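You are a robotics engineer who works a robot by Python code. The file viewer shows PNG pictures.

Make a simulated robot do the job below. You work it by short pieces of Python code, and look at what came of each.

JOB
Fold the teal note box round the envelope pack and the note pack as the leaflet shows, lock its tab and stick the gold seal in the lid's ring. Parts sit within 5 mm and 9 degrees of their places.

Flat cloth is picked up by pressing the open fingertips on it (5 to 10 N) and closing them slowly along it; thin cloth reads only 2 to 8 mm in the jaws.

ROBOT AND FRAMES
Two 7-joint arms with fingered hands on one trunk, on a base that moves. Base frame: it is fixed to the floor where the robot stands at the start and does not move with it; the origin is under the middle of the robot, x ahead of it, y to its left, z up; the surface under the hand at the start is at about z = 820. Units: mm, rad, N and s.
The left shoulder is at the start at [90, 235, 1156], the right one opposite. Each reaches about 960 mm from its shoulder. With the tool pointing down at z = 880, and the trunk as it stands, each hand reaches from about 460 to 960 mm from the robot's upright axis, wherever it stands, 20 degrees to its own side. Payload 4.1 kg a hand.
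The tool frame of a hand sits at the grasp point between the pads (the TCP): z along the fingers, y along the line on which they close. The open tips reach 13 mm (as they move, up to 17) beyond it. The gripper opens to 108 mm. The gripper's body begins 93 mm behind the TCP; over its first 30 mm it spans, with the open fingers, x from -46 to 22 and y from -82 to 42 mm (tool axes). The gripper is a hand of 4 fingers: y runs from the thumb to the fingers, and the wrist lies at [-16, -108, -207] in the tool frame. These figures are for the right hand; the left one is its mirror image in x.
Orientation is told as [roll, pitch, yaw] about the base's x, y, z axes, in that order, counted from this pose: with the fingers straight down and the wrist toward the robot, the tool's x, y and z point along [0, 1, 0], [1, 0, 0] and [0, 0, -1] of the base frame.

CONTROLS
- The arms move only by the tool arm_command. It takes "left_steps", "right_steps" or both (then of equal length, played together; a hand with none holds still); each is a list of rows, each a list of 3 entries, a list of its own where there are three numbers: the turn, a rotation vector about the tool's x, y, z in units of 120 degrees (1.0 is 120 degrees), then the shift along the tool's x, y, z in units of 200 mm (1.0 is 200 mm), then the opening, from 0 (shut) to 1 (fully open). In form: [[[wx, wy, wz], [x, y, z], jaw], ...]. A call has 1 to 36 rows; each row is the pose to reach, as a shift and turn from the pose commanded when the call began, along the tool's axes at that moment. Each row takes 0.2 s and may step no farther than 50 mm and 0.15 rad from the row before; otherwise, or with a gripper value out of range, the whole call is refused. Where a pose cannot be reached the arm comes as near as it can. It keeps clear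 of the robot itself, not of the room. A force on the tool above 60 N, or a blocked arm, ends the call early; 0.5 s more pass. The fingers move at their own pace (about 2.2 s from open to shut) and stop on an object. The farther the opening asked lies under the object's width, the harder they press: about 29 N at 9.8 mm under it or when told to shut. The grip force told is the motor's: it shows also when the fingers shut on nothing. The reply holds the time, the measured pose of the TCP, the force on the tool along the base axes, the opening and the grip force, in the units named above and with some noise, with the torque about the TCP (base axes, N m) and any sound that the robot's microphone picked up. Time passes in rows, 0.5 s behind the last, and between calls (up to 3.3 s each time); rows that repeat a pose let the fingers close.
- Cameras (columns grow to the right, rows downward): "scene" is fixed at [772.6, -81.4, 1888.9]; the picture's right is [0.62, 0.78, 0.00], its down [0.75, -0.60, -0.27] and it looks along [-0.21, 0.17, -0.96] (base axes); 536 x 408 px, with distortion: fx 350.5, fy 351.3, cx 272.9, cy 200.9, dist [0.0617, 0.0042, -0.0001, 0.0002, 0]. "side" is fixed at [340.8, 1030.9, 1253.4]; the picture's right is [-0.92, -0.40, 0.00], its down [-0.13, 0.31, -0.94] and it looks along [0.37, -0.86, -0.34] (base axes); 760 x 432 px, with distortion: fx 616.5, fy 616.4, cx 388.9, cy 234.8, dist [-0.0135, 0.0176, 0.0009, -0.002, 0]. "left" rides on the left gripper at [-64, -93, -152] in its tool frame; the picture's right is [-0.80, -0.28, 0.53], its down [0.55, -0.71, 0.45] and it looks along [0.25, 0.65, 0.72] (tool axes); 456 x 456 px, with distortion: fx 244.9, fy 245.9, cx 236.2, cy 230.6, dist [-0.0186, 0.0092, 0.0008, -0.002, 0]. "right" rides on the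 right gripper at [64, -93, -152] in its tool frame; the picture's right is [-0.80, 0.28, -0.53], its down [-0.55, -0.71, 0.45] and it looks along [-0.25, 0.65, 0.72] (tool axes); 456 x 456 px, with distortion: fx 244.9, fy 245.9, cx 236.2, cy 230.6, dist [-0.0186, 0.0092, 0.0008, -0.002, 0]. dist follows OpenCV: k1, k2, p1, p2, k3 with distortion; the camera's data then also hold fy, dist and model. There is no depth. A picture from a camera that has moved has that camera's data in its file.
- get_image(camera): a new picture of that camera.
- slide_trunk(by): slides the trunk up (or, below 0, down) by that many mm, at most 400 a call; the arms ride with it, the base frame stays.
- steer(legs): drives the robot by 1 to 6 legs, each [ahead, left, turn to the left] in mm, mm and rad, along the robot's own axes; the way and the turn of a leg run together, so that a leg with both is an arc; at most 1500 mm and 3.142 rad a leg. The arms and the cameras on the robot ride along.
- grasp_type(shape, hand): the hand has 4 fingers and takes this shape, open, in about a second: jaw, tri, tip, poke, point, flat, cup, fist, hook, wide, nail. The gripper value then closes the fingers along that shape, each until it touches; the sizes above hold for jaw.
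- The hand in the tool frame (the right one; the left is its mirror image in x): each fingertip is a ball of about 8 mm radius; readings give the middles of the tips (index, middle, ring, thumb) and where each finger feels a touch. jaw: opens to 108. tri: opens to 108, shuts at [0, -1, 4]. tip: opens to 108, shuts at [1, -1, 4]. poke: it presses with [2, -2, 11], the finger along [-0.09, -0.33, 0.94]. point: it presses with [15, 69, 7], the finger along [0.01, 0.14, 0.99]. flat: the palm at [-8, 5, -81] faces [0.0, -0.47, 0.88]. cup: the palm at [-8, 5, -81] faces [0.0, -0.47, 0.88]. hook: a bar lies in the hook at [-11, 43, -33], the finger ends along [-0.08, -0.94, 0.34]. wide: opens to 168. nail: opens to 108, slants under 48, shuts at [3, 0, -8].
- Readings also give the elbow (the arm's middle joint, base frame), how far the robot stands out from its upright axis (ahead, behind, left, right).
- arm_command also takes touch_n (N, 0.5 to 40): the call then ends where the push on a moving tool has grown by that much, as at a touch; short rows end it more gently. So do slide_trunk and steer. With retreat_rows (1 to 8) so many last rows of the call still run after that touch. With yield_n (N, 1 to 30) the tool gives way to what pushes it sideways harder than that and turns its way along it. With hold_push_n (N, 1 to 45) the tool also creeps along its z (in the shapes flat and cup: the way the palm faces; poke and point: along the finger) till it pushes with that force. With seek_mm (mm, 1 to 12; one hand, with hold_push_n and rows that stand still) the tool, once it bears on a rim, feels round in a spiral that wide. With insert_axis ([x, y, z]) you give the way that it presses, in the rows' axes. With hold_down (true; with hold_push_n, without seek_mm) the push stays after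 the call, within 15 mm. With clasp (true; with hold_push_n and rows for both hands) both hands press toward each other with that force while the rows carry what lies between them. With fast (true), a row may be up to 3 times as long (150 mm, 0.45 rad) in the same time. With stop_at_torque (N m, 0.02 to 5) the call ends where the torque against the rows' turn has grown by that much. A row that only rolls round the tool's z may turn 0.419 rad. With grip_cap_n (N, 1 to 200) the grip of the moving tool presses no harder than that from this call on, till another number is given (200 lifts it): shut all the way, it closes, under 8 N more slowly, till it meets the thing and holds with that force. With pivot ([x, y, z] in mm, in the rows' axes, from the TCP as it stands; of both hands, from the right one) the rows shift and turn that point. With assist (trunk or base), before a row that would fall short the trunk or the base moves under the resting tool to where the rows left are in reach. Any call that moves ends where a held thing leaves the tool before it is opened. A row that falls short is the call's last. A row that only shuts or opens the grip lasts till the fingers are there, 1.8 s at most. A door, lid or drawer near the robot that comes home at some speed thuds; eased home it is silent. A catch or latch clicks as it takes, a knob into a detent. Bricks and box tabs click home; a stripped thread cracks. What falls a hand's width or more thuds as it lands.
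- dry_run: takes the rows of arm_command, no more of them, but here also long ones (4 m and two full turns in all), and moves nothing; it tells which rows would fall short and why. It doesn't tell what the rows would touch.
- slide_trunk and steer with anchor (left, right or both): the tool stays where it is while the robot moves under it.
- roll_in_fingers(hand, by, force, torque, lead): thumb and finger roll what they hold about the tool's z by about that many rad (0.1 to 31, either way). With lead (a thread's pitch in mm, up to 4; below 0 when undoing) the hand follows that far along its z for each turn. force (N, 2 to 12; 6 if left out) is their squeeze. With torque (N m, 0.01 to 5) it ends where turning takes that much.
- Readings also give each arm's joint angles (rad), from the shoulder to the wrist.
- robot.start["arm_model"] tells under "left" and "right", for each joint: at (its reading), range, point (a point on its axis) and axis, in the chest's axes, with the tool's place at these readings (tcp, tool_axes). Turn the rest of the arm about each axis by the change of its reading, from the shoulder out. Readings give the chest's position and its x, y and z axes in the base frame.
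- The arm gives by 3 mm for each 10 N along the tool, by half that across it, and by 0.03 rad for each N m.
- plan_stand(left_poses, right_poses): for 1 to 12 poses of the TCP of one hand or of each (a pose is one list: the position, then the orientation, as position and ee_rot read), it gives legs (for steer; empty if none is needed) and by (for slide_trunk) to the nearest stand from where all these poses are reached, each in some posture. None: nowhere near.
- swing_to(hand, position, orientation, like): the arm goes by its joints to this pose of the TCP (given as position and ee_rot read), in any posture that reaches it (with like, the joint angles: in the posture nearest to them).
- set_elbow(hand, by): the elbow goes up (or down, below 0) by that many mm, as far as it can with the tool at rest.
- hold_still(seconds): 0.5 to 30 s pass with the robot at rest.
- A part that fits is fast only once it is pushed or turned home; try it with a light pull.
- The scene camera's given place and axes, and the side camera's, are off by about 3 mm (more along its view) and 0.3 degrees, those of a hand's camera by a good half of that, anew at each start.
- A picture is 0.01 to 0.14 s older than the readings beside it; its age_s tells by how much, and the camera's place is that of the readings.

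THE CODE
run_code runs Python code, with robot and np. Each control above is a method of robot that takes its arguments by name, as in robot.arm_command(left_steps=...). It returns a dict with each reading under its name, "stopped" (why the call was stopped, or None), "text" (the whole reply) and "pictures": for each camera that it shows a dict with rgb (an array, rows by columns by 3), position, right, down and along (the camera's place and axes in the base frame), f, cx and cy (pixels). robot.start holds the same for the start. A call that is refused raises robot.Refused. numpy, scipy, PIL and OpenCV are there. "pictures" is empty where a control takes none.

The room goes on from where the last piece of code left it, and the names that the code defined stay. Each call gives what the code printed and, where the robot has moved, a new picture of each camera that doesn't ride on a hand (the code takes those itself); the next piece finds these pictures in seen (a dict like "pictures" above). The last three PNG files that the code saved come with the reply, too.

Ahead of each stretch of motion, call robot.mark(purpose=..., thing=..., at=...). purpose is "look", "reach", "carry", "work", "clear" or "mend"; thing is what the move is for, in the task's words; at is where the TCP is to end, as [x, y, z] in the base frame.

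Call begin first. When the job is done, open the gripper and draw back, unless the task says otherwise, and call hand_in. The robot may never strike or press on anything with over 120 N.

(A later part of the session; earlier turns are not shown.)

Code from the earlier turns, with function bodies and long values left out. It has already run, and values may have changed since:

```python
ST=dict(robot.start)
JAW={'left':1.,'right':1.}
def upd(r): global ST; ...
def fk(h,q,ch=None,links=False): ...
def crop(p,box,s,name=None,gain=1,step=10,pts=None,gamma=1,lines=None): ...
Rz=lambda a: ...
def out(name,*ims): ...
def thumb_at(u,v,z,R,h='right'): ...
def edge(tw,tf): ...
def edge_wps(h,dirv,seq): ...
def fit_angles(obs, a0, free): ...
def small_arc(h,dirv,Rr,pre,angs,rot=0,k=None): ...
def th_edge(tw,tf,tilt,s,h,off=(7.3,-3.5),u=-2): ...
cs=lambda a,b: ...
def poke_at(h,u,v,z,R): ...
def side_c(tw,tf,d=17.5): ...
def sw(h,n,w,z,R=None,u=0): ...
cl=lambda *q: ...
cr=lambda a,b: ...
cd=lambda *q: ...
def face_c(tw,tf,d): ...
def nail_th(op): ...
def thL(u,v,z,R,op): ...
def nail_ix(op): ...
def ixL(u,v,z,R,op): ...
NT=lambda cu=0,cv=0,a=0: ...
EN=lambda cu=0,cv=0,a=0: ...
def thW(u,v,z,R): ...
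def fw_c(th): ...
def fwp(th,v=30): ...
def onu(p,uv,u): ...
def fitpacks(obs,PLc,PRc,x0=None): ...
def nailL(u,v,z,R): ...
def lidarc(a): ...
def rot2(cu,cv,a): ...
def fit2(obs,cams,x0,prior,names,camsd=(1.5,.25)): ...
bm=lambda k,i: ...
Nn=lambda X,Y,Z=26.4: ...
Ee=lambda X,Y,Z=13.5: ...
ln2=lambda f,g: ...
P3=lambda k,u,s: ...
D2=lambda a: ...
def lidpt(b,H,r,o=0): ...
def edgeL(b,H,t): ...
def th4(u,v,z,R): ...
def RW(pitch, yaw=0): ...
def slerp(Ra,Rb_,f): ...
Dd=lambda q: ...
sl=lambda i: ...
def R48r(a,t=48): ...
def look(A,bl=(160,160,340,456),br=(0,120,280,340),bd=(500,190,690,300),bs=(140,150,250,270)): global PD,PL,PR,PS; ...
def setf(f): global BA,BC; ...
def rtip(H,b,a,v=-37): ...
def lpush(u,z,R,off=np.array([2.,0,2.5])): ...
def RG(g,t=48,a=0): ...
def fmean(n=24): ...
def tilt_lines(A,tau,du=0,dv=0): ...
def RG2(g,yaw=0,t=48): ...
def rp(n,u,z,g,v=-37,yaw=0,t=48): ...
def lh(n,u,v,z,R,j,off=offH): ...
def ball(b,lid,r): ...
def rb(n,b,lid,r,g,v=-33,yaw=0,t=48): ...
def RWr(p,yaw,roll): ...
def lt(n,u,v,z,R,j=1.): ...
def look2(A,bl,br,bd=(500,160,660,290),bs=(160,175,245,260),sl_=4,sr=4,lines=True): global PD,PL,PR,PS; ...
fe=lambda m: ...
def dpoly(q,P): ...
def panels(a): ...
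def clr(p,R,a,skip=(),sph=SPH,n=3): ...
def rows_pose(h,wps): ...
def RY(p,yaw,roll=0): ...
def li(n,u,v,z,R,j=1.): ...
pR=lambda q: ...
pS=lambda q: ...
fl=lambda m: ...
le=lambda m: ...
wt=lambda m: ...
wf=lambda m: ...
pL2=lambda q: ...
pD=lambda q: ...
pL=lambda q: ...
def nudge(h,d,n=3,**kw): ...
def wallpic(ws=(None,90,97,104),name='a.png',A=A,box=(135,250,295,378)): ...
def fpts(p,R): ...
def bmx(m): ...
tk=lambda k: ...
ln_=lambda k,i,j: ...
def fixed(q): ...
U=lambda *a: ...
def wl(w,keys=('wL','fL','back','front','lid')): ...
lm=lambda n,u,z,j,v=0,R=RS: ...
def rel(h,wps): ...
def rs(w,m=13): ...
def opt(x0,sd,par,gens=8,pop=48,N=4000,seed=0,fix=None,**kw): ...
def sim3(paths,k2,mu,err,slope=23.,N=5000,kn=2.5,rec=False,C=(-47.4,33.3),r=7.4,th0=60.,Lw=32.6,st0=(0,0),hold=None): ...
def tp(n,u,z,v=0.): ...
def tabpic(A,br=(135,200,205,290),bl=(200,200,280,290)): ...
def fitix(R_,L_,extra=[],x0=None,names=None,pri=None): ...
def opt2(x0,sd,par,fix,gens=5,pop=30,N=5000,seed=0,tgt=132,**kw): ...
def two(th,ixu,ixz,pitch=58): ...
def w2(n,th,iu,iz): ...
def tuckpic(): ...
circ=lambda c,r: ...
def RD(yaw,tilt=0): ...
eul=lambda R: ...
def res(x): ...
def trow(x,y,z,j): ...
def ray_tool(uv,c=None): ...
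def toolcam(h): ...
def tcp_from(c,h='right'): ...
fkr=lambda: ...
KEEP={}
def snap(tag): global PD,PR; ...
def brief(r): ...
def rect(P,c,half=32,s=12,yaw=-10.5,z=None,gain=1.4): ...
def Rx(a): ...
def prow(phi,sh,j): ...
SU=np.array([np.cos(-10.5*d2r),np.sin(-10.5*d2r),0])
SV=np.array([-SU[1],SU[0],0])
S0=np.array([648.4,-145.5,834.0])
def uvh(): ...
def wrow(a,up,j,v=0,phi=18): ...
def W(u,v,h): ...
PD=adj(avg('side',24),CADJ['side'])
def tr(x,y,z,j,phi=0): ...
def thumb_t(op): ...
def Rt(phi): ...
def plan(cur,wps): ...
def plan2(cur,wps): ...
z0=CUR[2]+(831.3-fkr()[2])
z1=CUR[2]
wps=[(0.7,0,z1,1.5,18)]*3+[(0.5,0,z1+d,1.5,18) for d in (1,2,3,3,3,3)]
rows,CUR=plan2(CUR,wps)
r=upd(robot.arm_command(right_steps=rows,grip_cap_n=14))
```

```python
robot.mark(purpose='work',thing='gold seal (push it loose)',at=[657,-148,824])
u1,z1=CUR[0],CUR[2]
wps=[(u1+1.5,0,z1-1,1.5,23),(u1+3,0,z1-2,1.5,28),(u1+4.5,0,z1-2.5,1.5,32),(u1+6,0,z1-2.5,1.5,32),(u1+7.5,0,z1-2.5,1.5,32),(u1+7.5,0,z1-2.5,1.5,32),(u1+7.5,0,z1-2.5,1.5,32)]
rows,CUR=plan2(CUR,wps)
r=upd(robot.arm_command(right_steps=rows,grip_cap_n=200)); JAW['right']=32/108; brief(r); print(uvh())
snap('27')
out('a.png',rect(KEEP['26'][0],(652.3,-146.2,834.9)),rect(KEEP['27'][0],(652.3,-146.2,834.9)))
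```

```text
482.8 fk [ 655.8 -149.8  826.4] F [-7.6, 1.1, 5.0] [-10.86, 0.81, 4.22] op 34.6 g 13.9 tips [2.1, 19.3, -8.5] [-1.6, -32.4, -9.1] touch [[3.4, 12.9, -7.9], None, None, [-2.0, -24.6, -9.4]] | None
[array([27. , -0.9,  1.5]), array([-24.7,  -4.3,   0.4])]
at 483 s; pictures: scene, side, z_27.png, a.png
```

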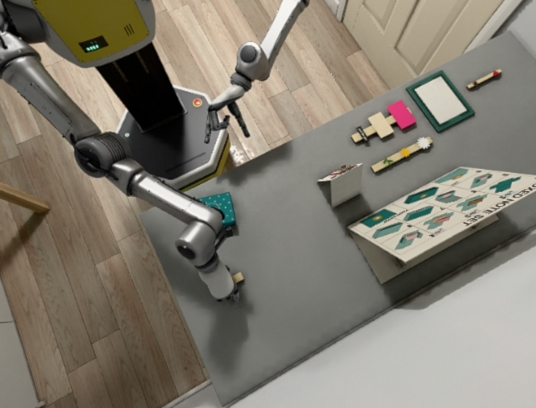

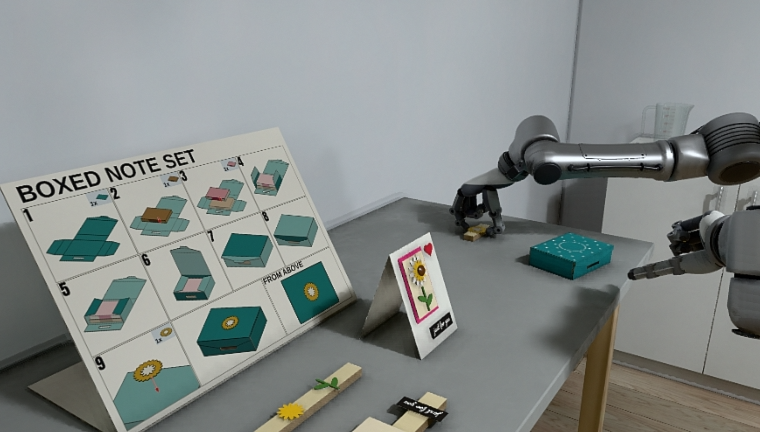

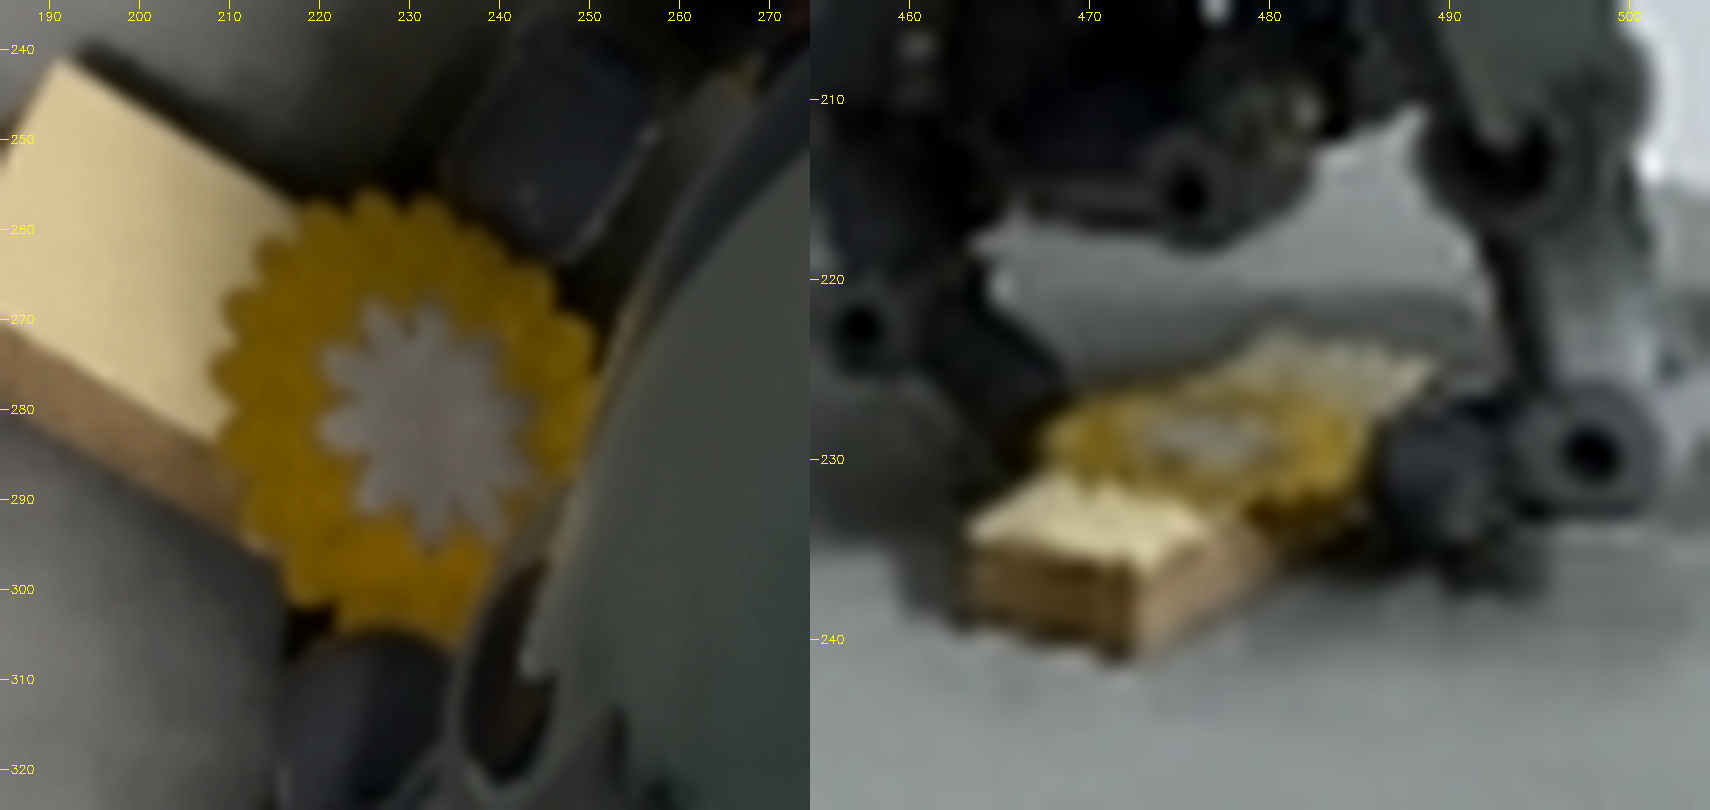

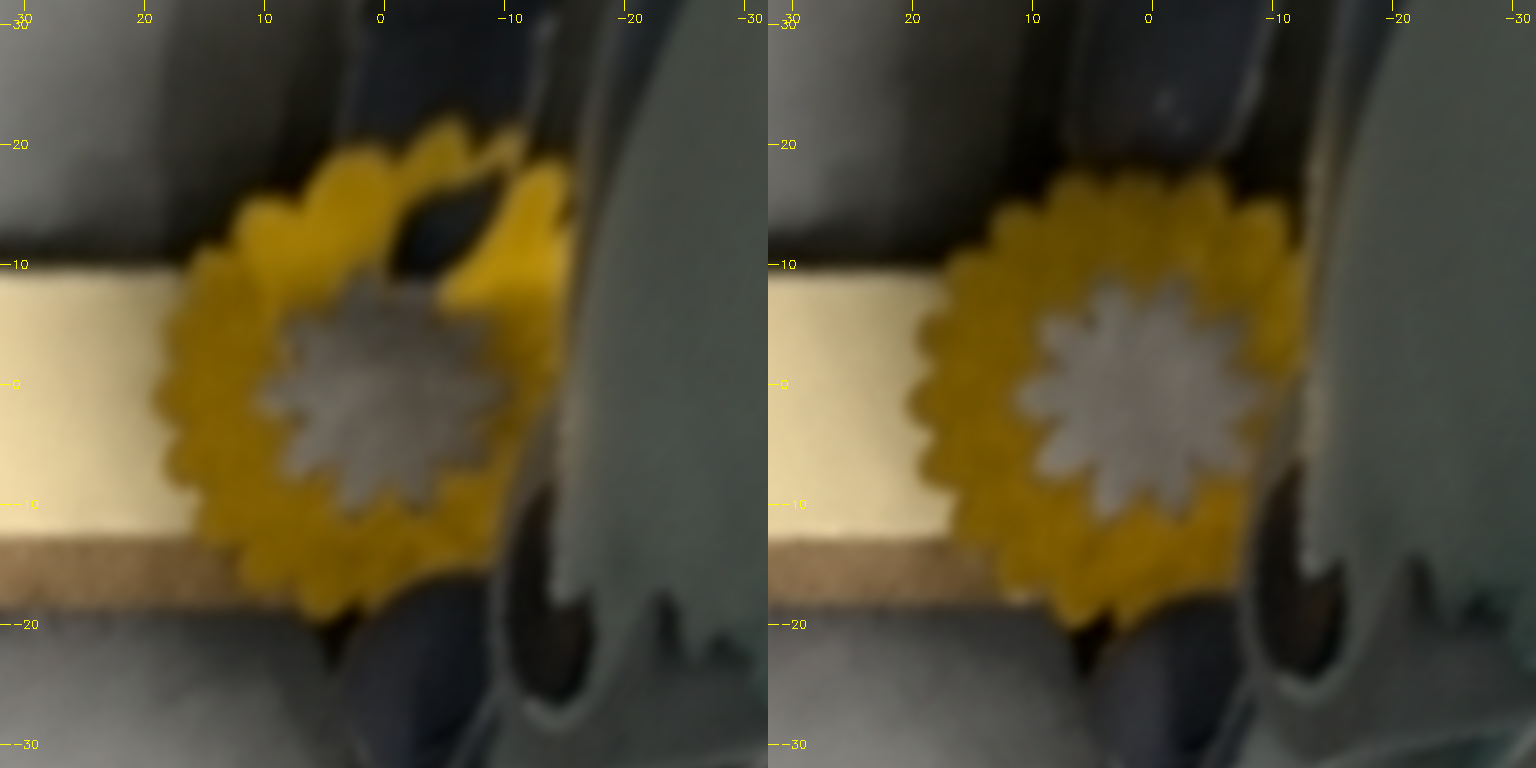

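```python
robot.mark(purpose='mend',thing='gold seal (slide it by its middle)',at=[652.6,-146,836])
u1,z1=CUR[0],CUR[2]; print(CUR)
wps=[(u1-3,0.5,z1+1,1.5,40),(u1-6,1,z1+3,1.5,46),(0.7,1,z1+9,1.2,46),(0.7,0.5,842,1,42),(0.7,0,846,1,32),(0.7,0,847,1,22),(0.7,0,846,1,12),(0.7,0,844,1,4),(0.7,0,841,1,4),(0.7,0,838,1,4),(0.7,0,835,1,4),(0.7,0,834,1,4),(0.7,0,834,1,0),(0.7,0,834,1,0)]
rows,CUR=plan2(CUR,wps)
r=upd(robot.arm_command(right_steps=rows,grip_cap_n=10)); JAW['right']=0; brief(r); print(uvh())
snap('28')
wps=[(0.7,v,834,1,0) for v in (-1.5,-3,-4.5,-6,-6,-6)]
rows,CUR=plan2(CUR,wps)
r=upd(robot.arm_command(right_steps=rows)); brief(r); print(uvh())
snap('29')
out('a.png',rect(KEEP['28'][0],(652.3,-146.2,834.9),half=45,s=8),rect(KEEP['29'][0],(652.3,-146.2,834.9),half=45,s=8))
```

```text
(8.0, 0, np.float64(825.3), 1.5)
486.3 fk [ 651.1 -145.8  836.5] F [1.1, -0.8, 4.6] [0.34, -0.28, 3.23] op 0.1 g 0.1 tips [4.4, 7.5, -7.6] [2.7, -5.4, -8.5] touch [[7.2, 3.8, -1.7], None, None, None] | None
[array([10. ,  4.5, 10.3]), array([-2.9,  2.9, 10.8])]
488.0 fk [ 649.6 -152.5  836.6] F [0.8, 1.7, 5.4] [0.42, 1.89, 4.88] op 0.1 g 10.3 tips [4.2, 6.1, -7.6] [2.8, -4.1, -9.0] touch None | None
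[array([ 8.3, -2.5, 10.4]), array([-1.9, -3.9, 11.5])]
at 488 s; pictures: scene, side, z_28.png, z_29.png, a.png
```

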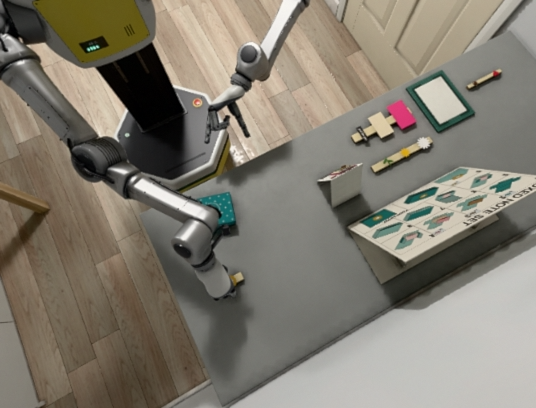

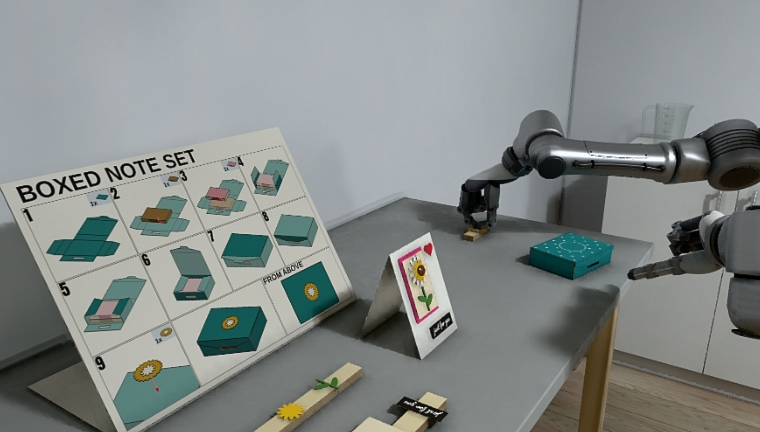

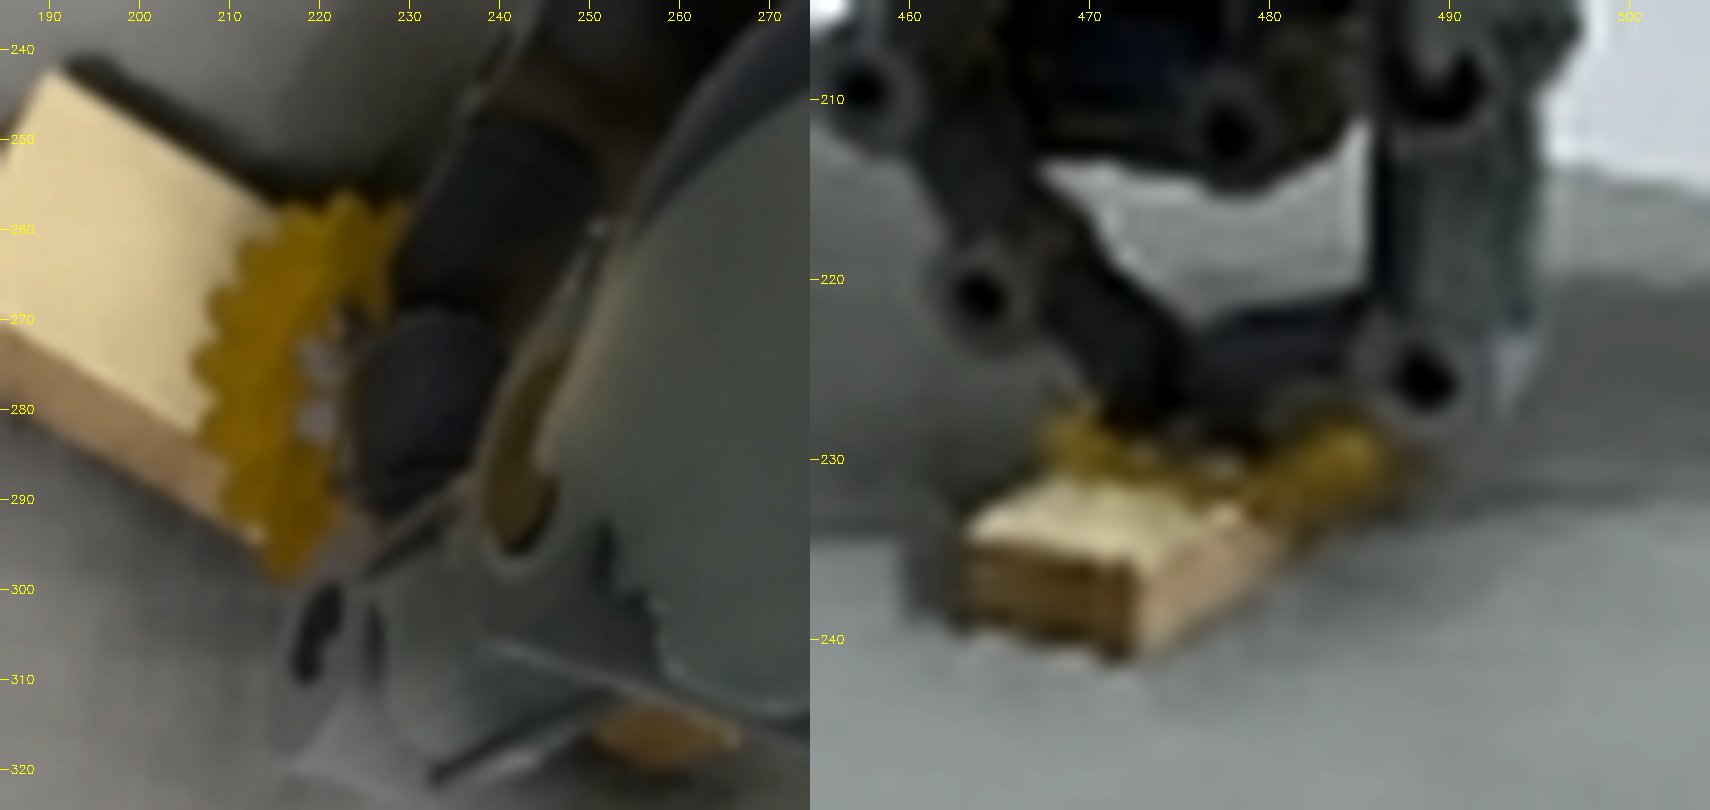

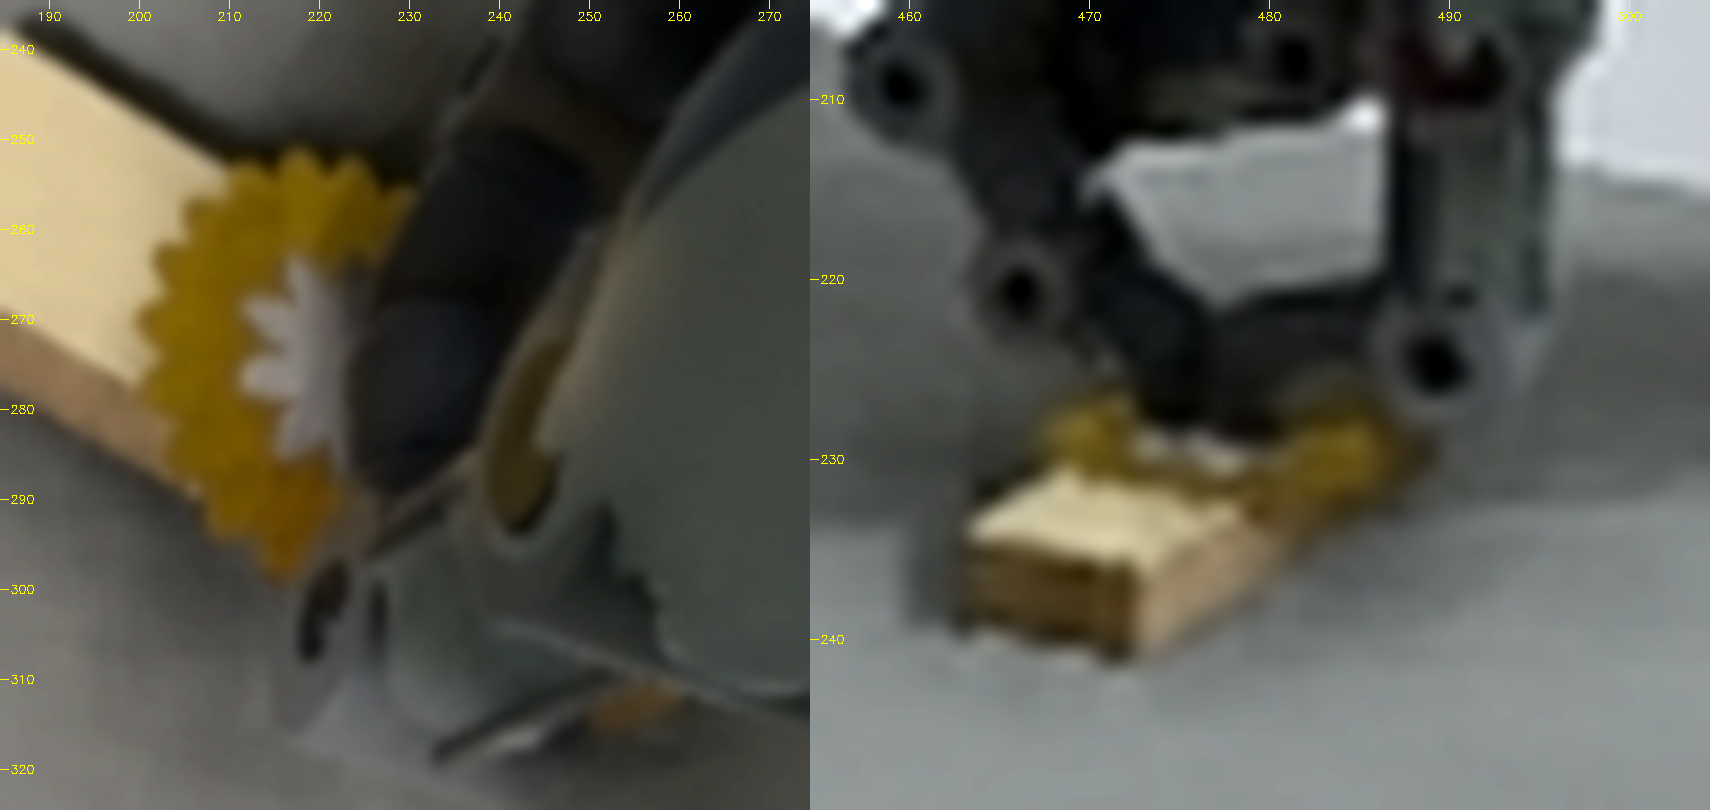

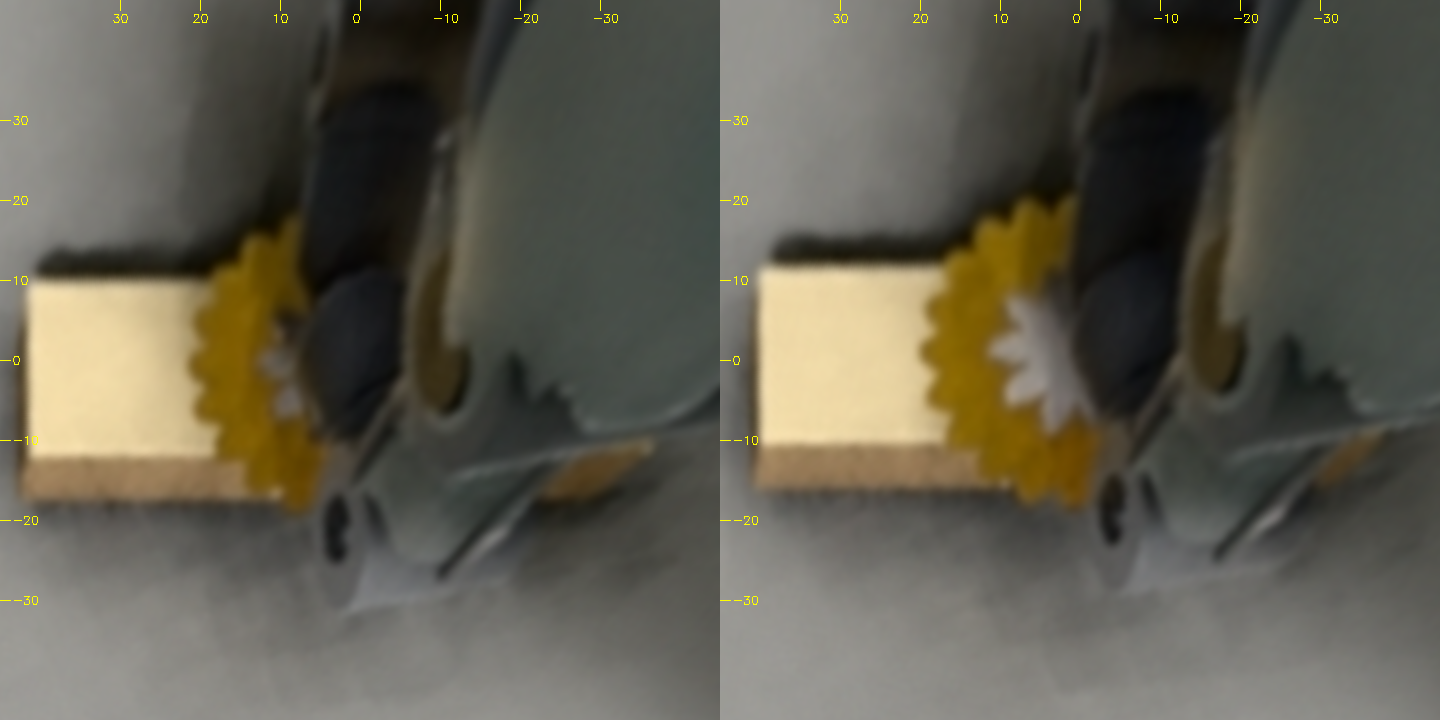

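```python
CUR=(0.95,-7.9,833,1)
wps=[(-7.5,848,-6.5,1.5,3),(-12,852,-4,1.5,12),(-17,852.5,-2,1.5,21),(-22,852.5,0,1.5,30),(-27,852,2.5,1.5,39),(-30.5,850,4.5,1.5,45),(-30.5,843,6.5,1.5,45),(-30.5,836,7.5,1.5,45),(-29.5,834.6,7.5,1.5,45),(-25,834.6,7.5,1.5,45),(-21.5,835.3,7.5,3,45),(-19.8,837.3,7.3,9,42),(-18.8,839.3,7,15,37),(-18.4,840,6.8,18,32),(-18.4,840,6.8,18,32)]
rows,CUR=plan(CUR,wps)
robot.mark(purpose='mend',thing='near edge of the gold seal',at=[661,-141,835])
r=upd(robot.arm_command(right_steps=rows,grip_cap_n=200)); JAW['right']=rows[-1][2]; brief(r); print(uvh(),CUR)
snap('30')
```

```text
491.3 fk [ 658.4 -138.8  842.1] F [-0.4, -0.2, 0.2] None op 32.0 g 0.0 tips [1.7, 23.7, -7.9] [-1.5, -25.6, -9.0] touch None | None
[array([28.6,  9.9, 23.2]), array([-18.5,   7.1,   8.4])] (np.float64(7.358678383065438), np.float64(6.8), np.float64(838.9063419374423), 18)
at 491 s; pictures: scene, side, z_30.png
```

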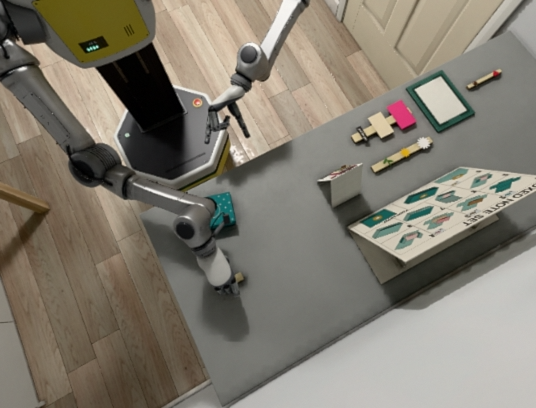

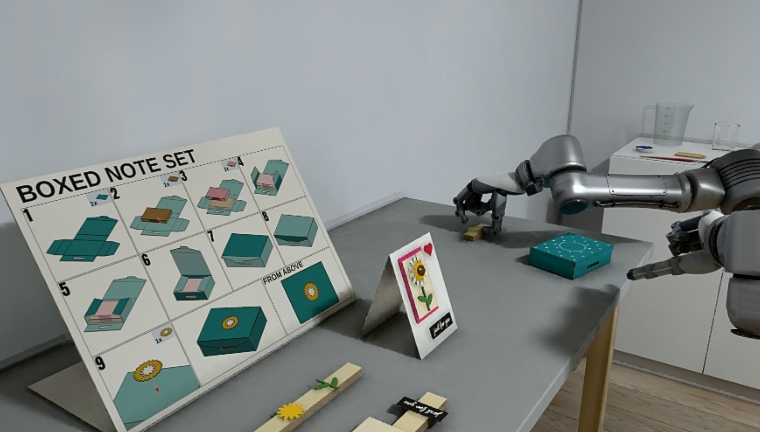

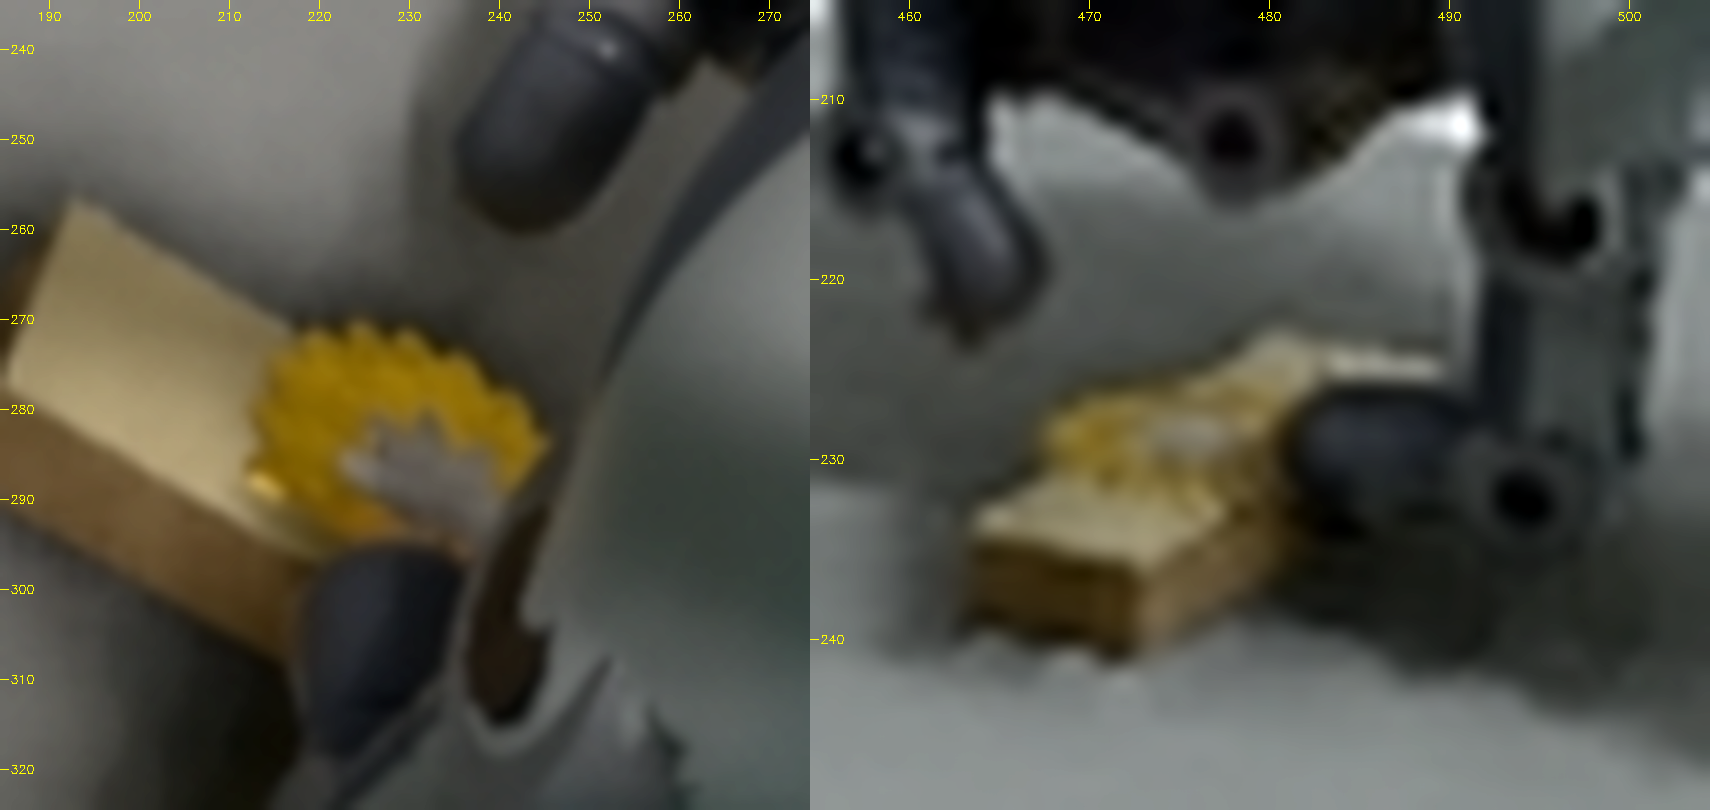

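```python
CUR=(8.3,7.8,841.2,18)
wps=[(-18.4,840.3,7.4,18,27),(-18.4,840.0,7,18,22),(-18.4,840.2,6.6,18,17),(-18.4,840.5,6.3,18,12),(-18.4,840.6,6,18,7),(-18.4,840.6,6,18,2)]+[(-18.4,840.6,6,18,0)]*4
rows,CUR=plan(CUR,wps)
r=upd(robot.arm_command(right_steps=rows,grip_cap_n=200)); JAW['right']=0; brief(r); print(uvh(),CUR)
snap('31')
robot.mark(purpose='work',thing='gold seal (peel it off its batten)',at=[644,-138,846])
rows=[wrow(-0.05*u,u,0) for u in (2.5,5,7.5,9,9,9)]
r=upd(robot.arm_command(right_steps=rows)); brief(r); print(uvh())
snap('32')
out('a.png',rect(KEEP['31'][0],(652.3,-146.2,834.9)),rect(KEEP['32'][0],(652.3,-146.2,834.9)))
```

```text
494.4 fk [ 639.7 -139.8  834.2] F [-2.2, -1.0, 5.6] [-2.72, -1.05, 4.34] op 3.5 g 5.4 tips [4.3, 2.3, -9.9] [1.8, -11.2, -9.8] touch [[6.1, -2.9, -4.5], None, None, [2.4, -6.2, -5.2]] | None
[array([-10.5,   8.3,  10.3]), array([-23.3,   5.9,   5.9])] (np.float64(-8.015150202845719), np.float64(6.0), np.float64(834.5110822233713), 18)
495.7 fk [ 638.  -139.   837.8] F [-0.2, 1.0, 1.3] None op 0.0 g 6.1 tips [4.2, 0.7, -9.6] [1.8, -10.6, -9.2] touch None | stopped in row 5 (right hand): the held thing left the tool; the commanded pose is now the measured one
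[array([-13.7,   8.7,  13.1]), array([-24.3,   6.4,   9.1])]
at 496 s; pictures: scene, side, z_31.png, z_32.png, a.png
```

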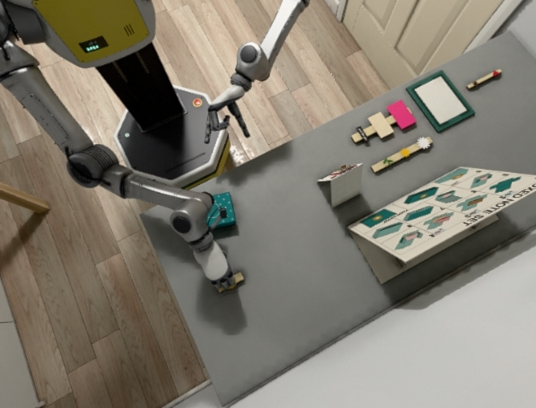

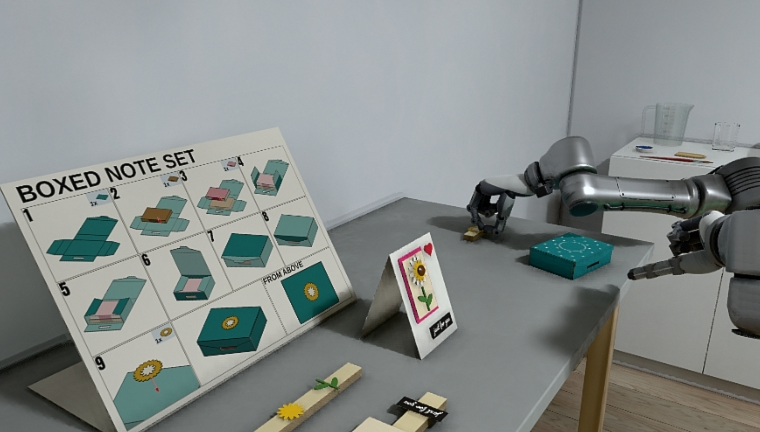

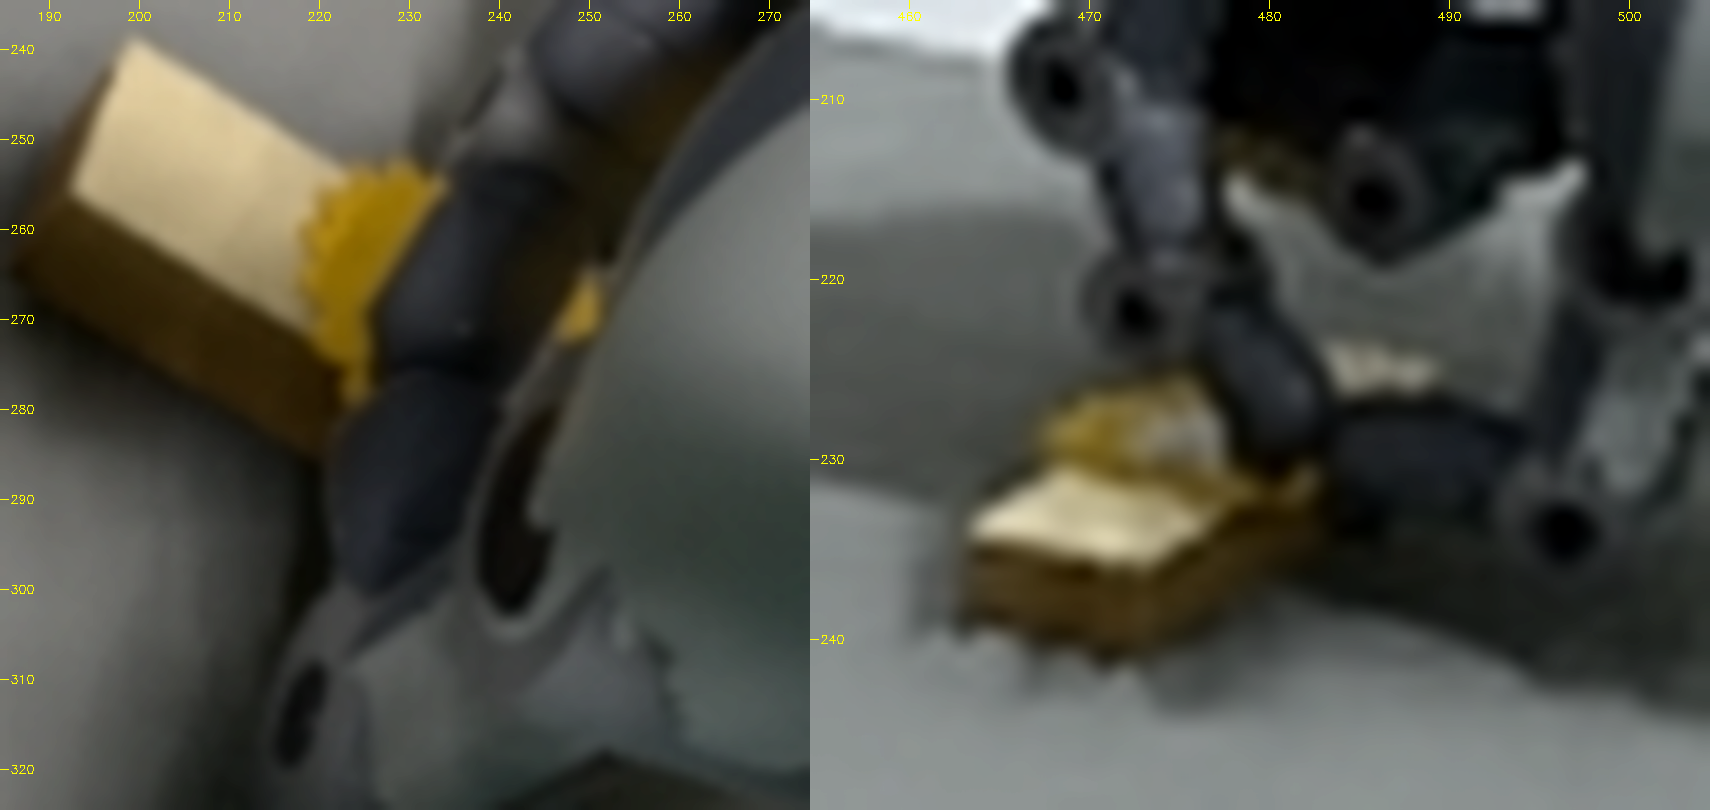

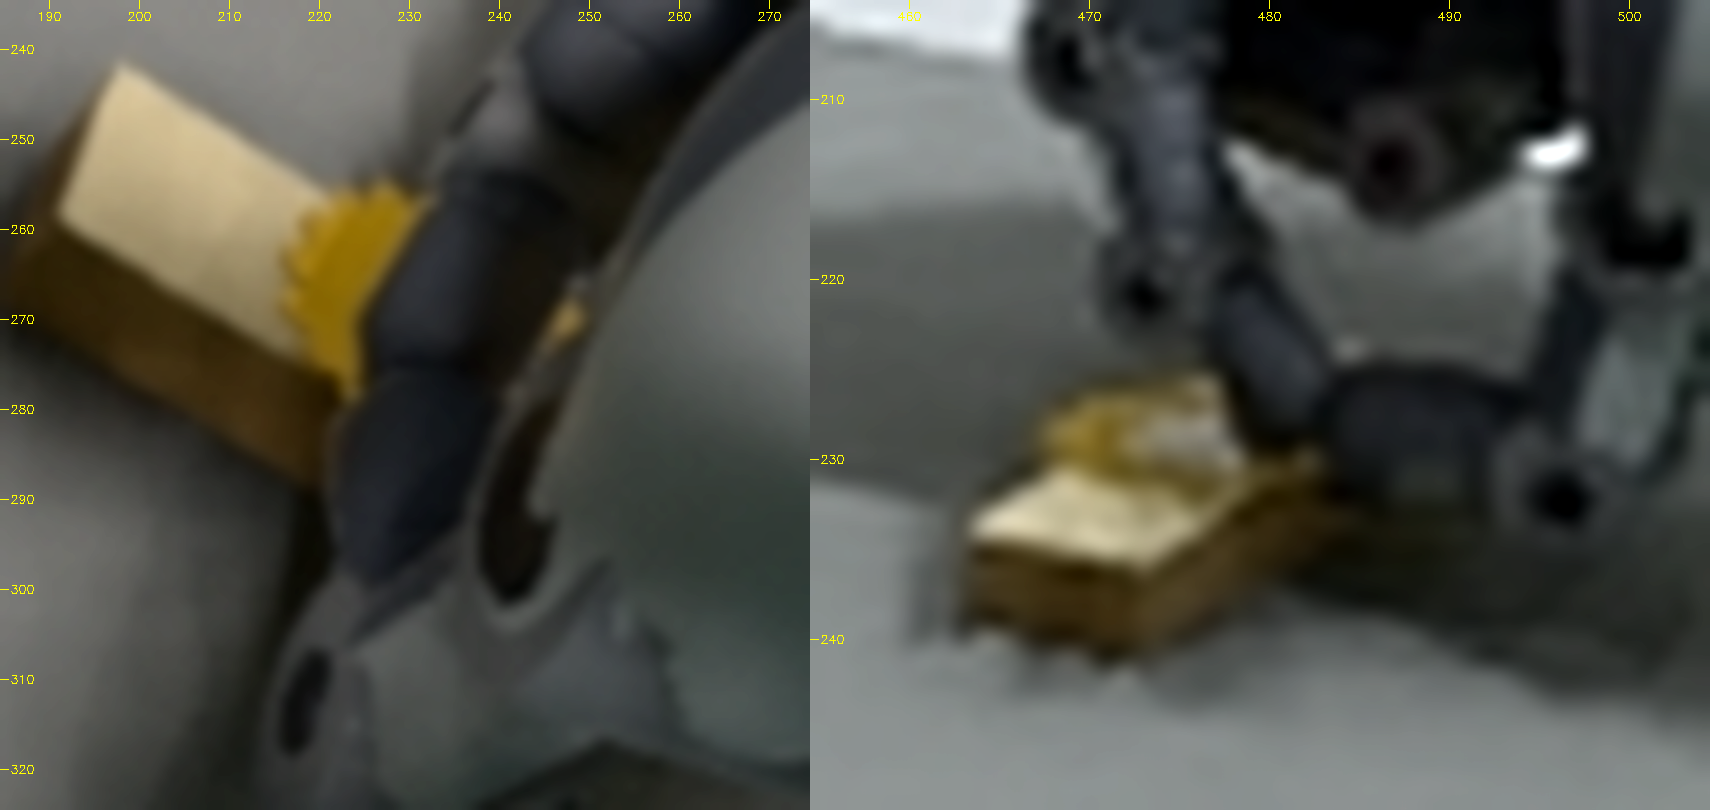

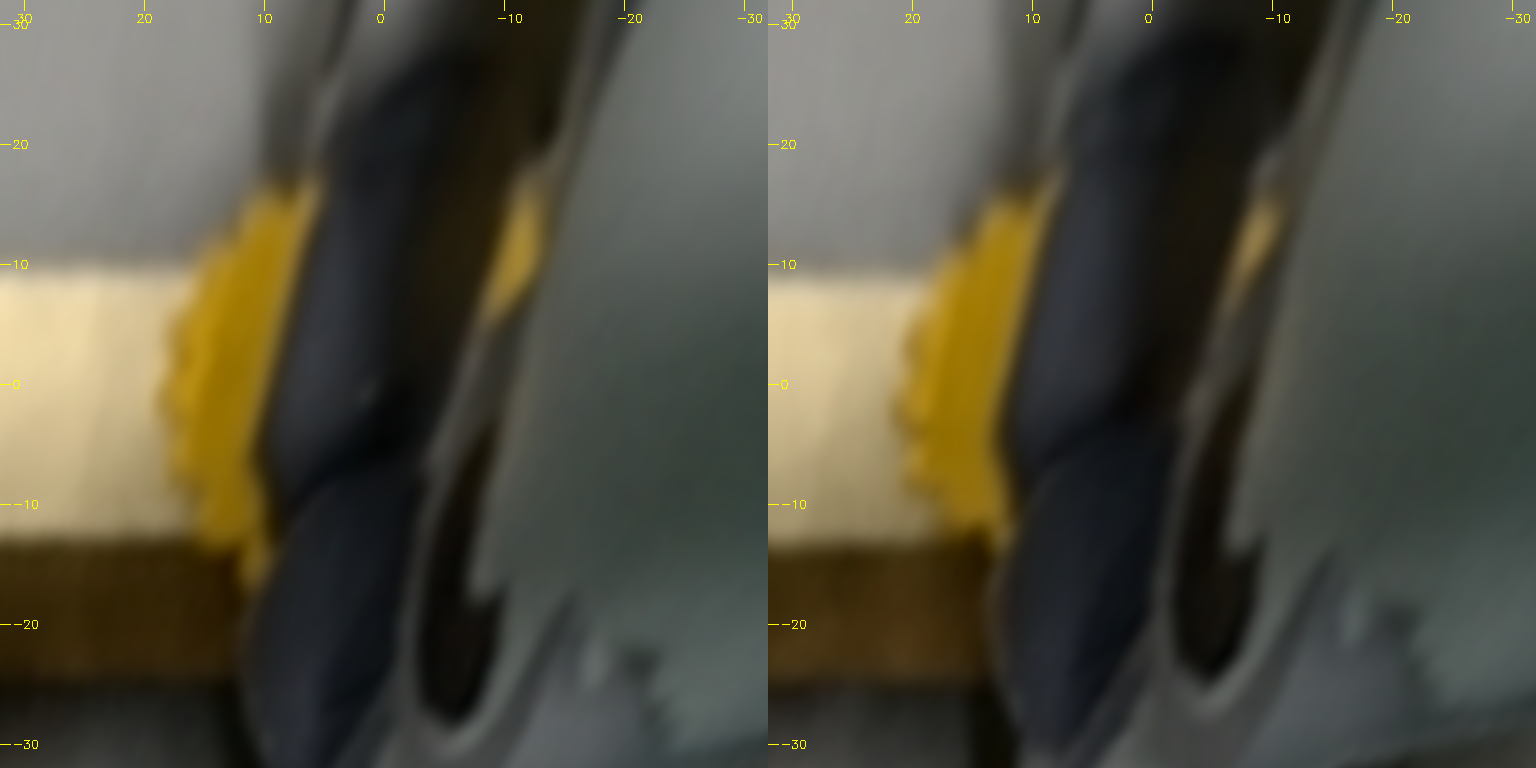

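```python
p=fk('right',np.array(ST['right_joint angles']))[0]-S0; CUR=(p@SU,p@SV,p[2]+834,18); print(CUR)
wps=[(CUR[0],CUR[1],CUR[2]+5,18,6),(-10,4,856,19,12),(-8,1,872,21,20),(-6,-0.5,884,22,28),(-6,-0.5,886,22,36)]
rows,CUR=plan2(CUR,wps)
robot.mark(purpose='mend',thing='near edge of the gold seal',at=[646,-146,883])
r=upd(robot.arm_command(right_steps=rows)); brief(r)
r=upd(robot.grasp_type(shape='tip',hand='right')); JAW['right']=1; brief(r); print(uvh())
wps=[(-6,-0.5,886-k*1.0,22,op) for k,op in enumerate((98,88,78,68,58,48,38,28,24,24))]+[(-8,-0.5,868,22,24),(-10,-0.5,860,22,24)]
rows,CUR=plan2(CUR,wps)
r=upd(robot.arm_command(right_steps=rows)); JAW['right']=24/108; brief(r); print(uvh(),CUR); print(r['right_fingertips'])
snap('33')
out('a.png',crop(PD,(445,185,520,250),13,None,1.5,10))
```

```text
(np.float64(-11.374109505119836), np.float64(4.469510529057426), np.float64(837.7823811127023), 18)
497.2 fk [ 643.2 -145.   887.2] F [0.3, -0.6, 0.2] None op 37.0 g 0.0 tips [1.5, 24.3, -7.3] [-1.1, -28.2, -8.7] touch None | None
498.1 fk [ 643.  -145.3  887. ] F [-0.1, -0.5, 0.7] None op 99.2 g 0.1 tips [0.5, 60.7, 2.7] [-6.6, -58.5, 1.5] touch None | None
[array([51.7, -0.7, 74. ]), array([-58.7,  -7. ,  29. ])]
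502.9 fk [ 638.7 -145.4  859.6] F [0.1, 0.5, -0.6] None op 24.2 g 0.0 tips [0.7, 19.7, 4.1] [-0.5, -21.0, 3.8] touch None | None
[array([10.2, -1.1, 29.5]), array([-27.4,  -2. ,  14. ])] (-10, -0.5, 860, 22)
[[0.7, 19.7, 4.1], [-9.0, -4.2, -51.1], [-26.9, -7.3, -58.9], [-0.5, -21.0, 3.8]]
at 503 s; pictures: scene, side, z_33.png, a.png
```

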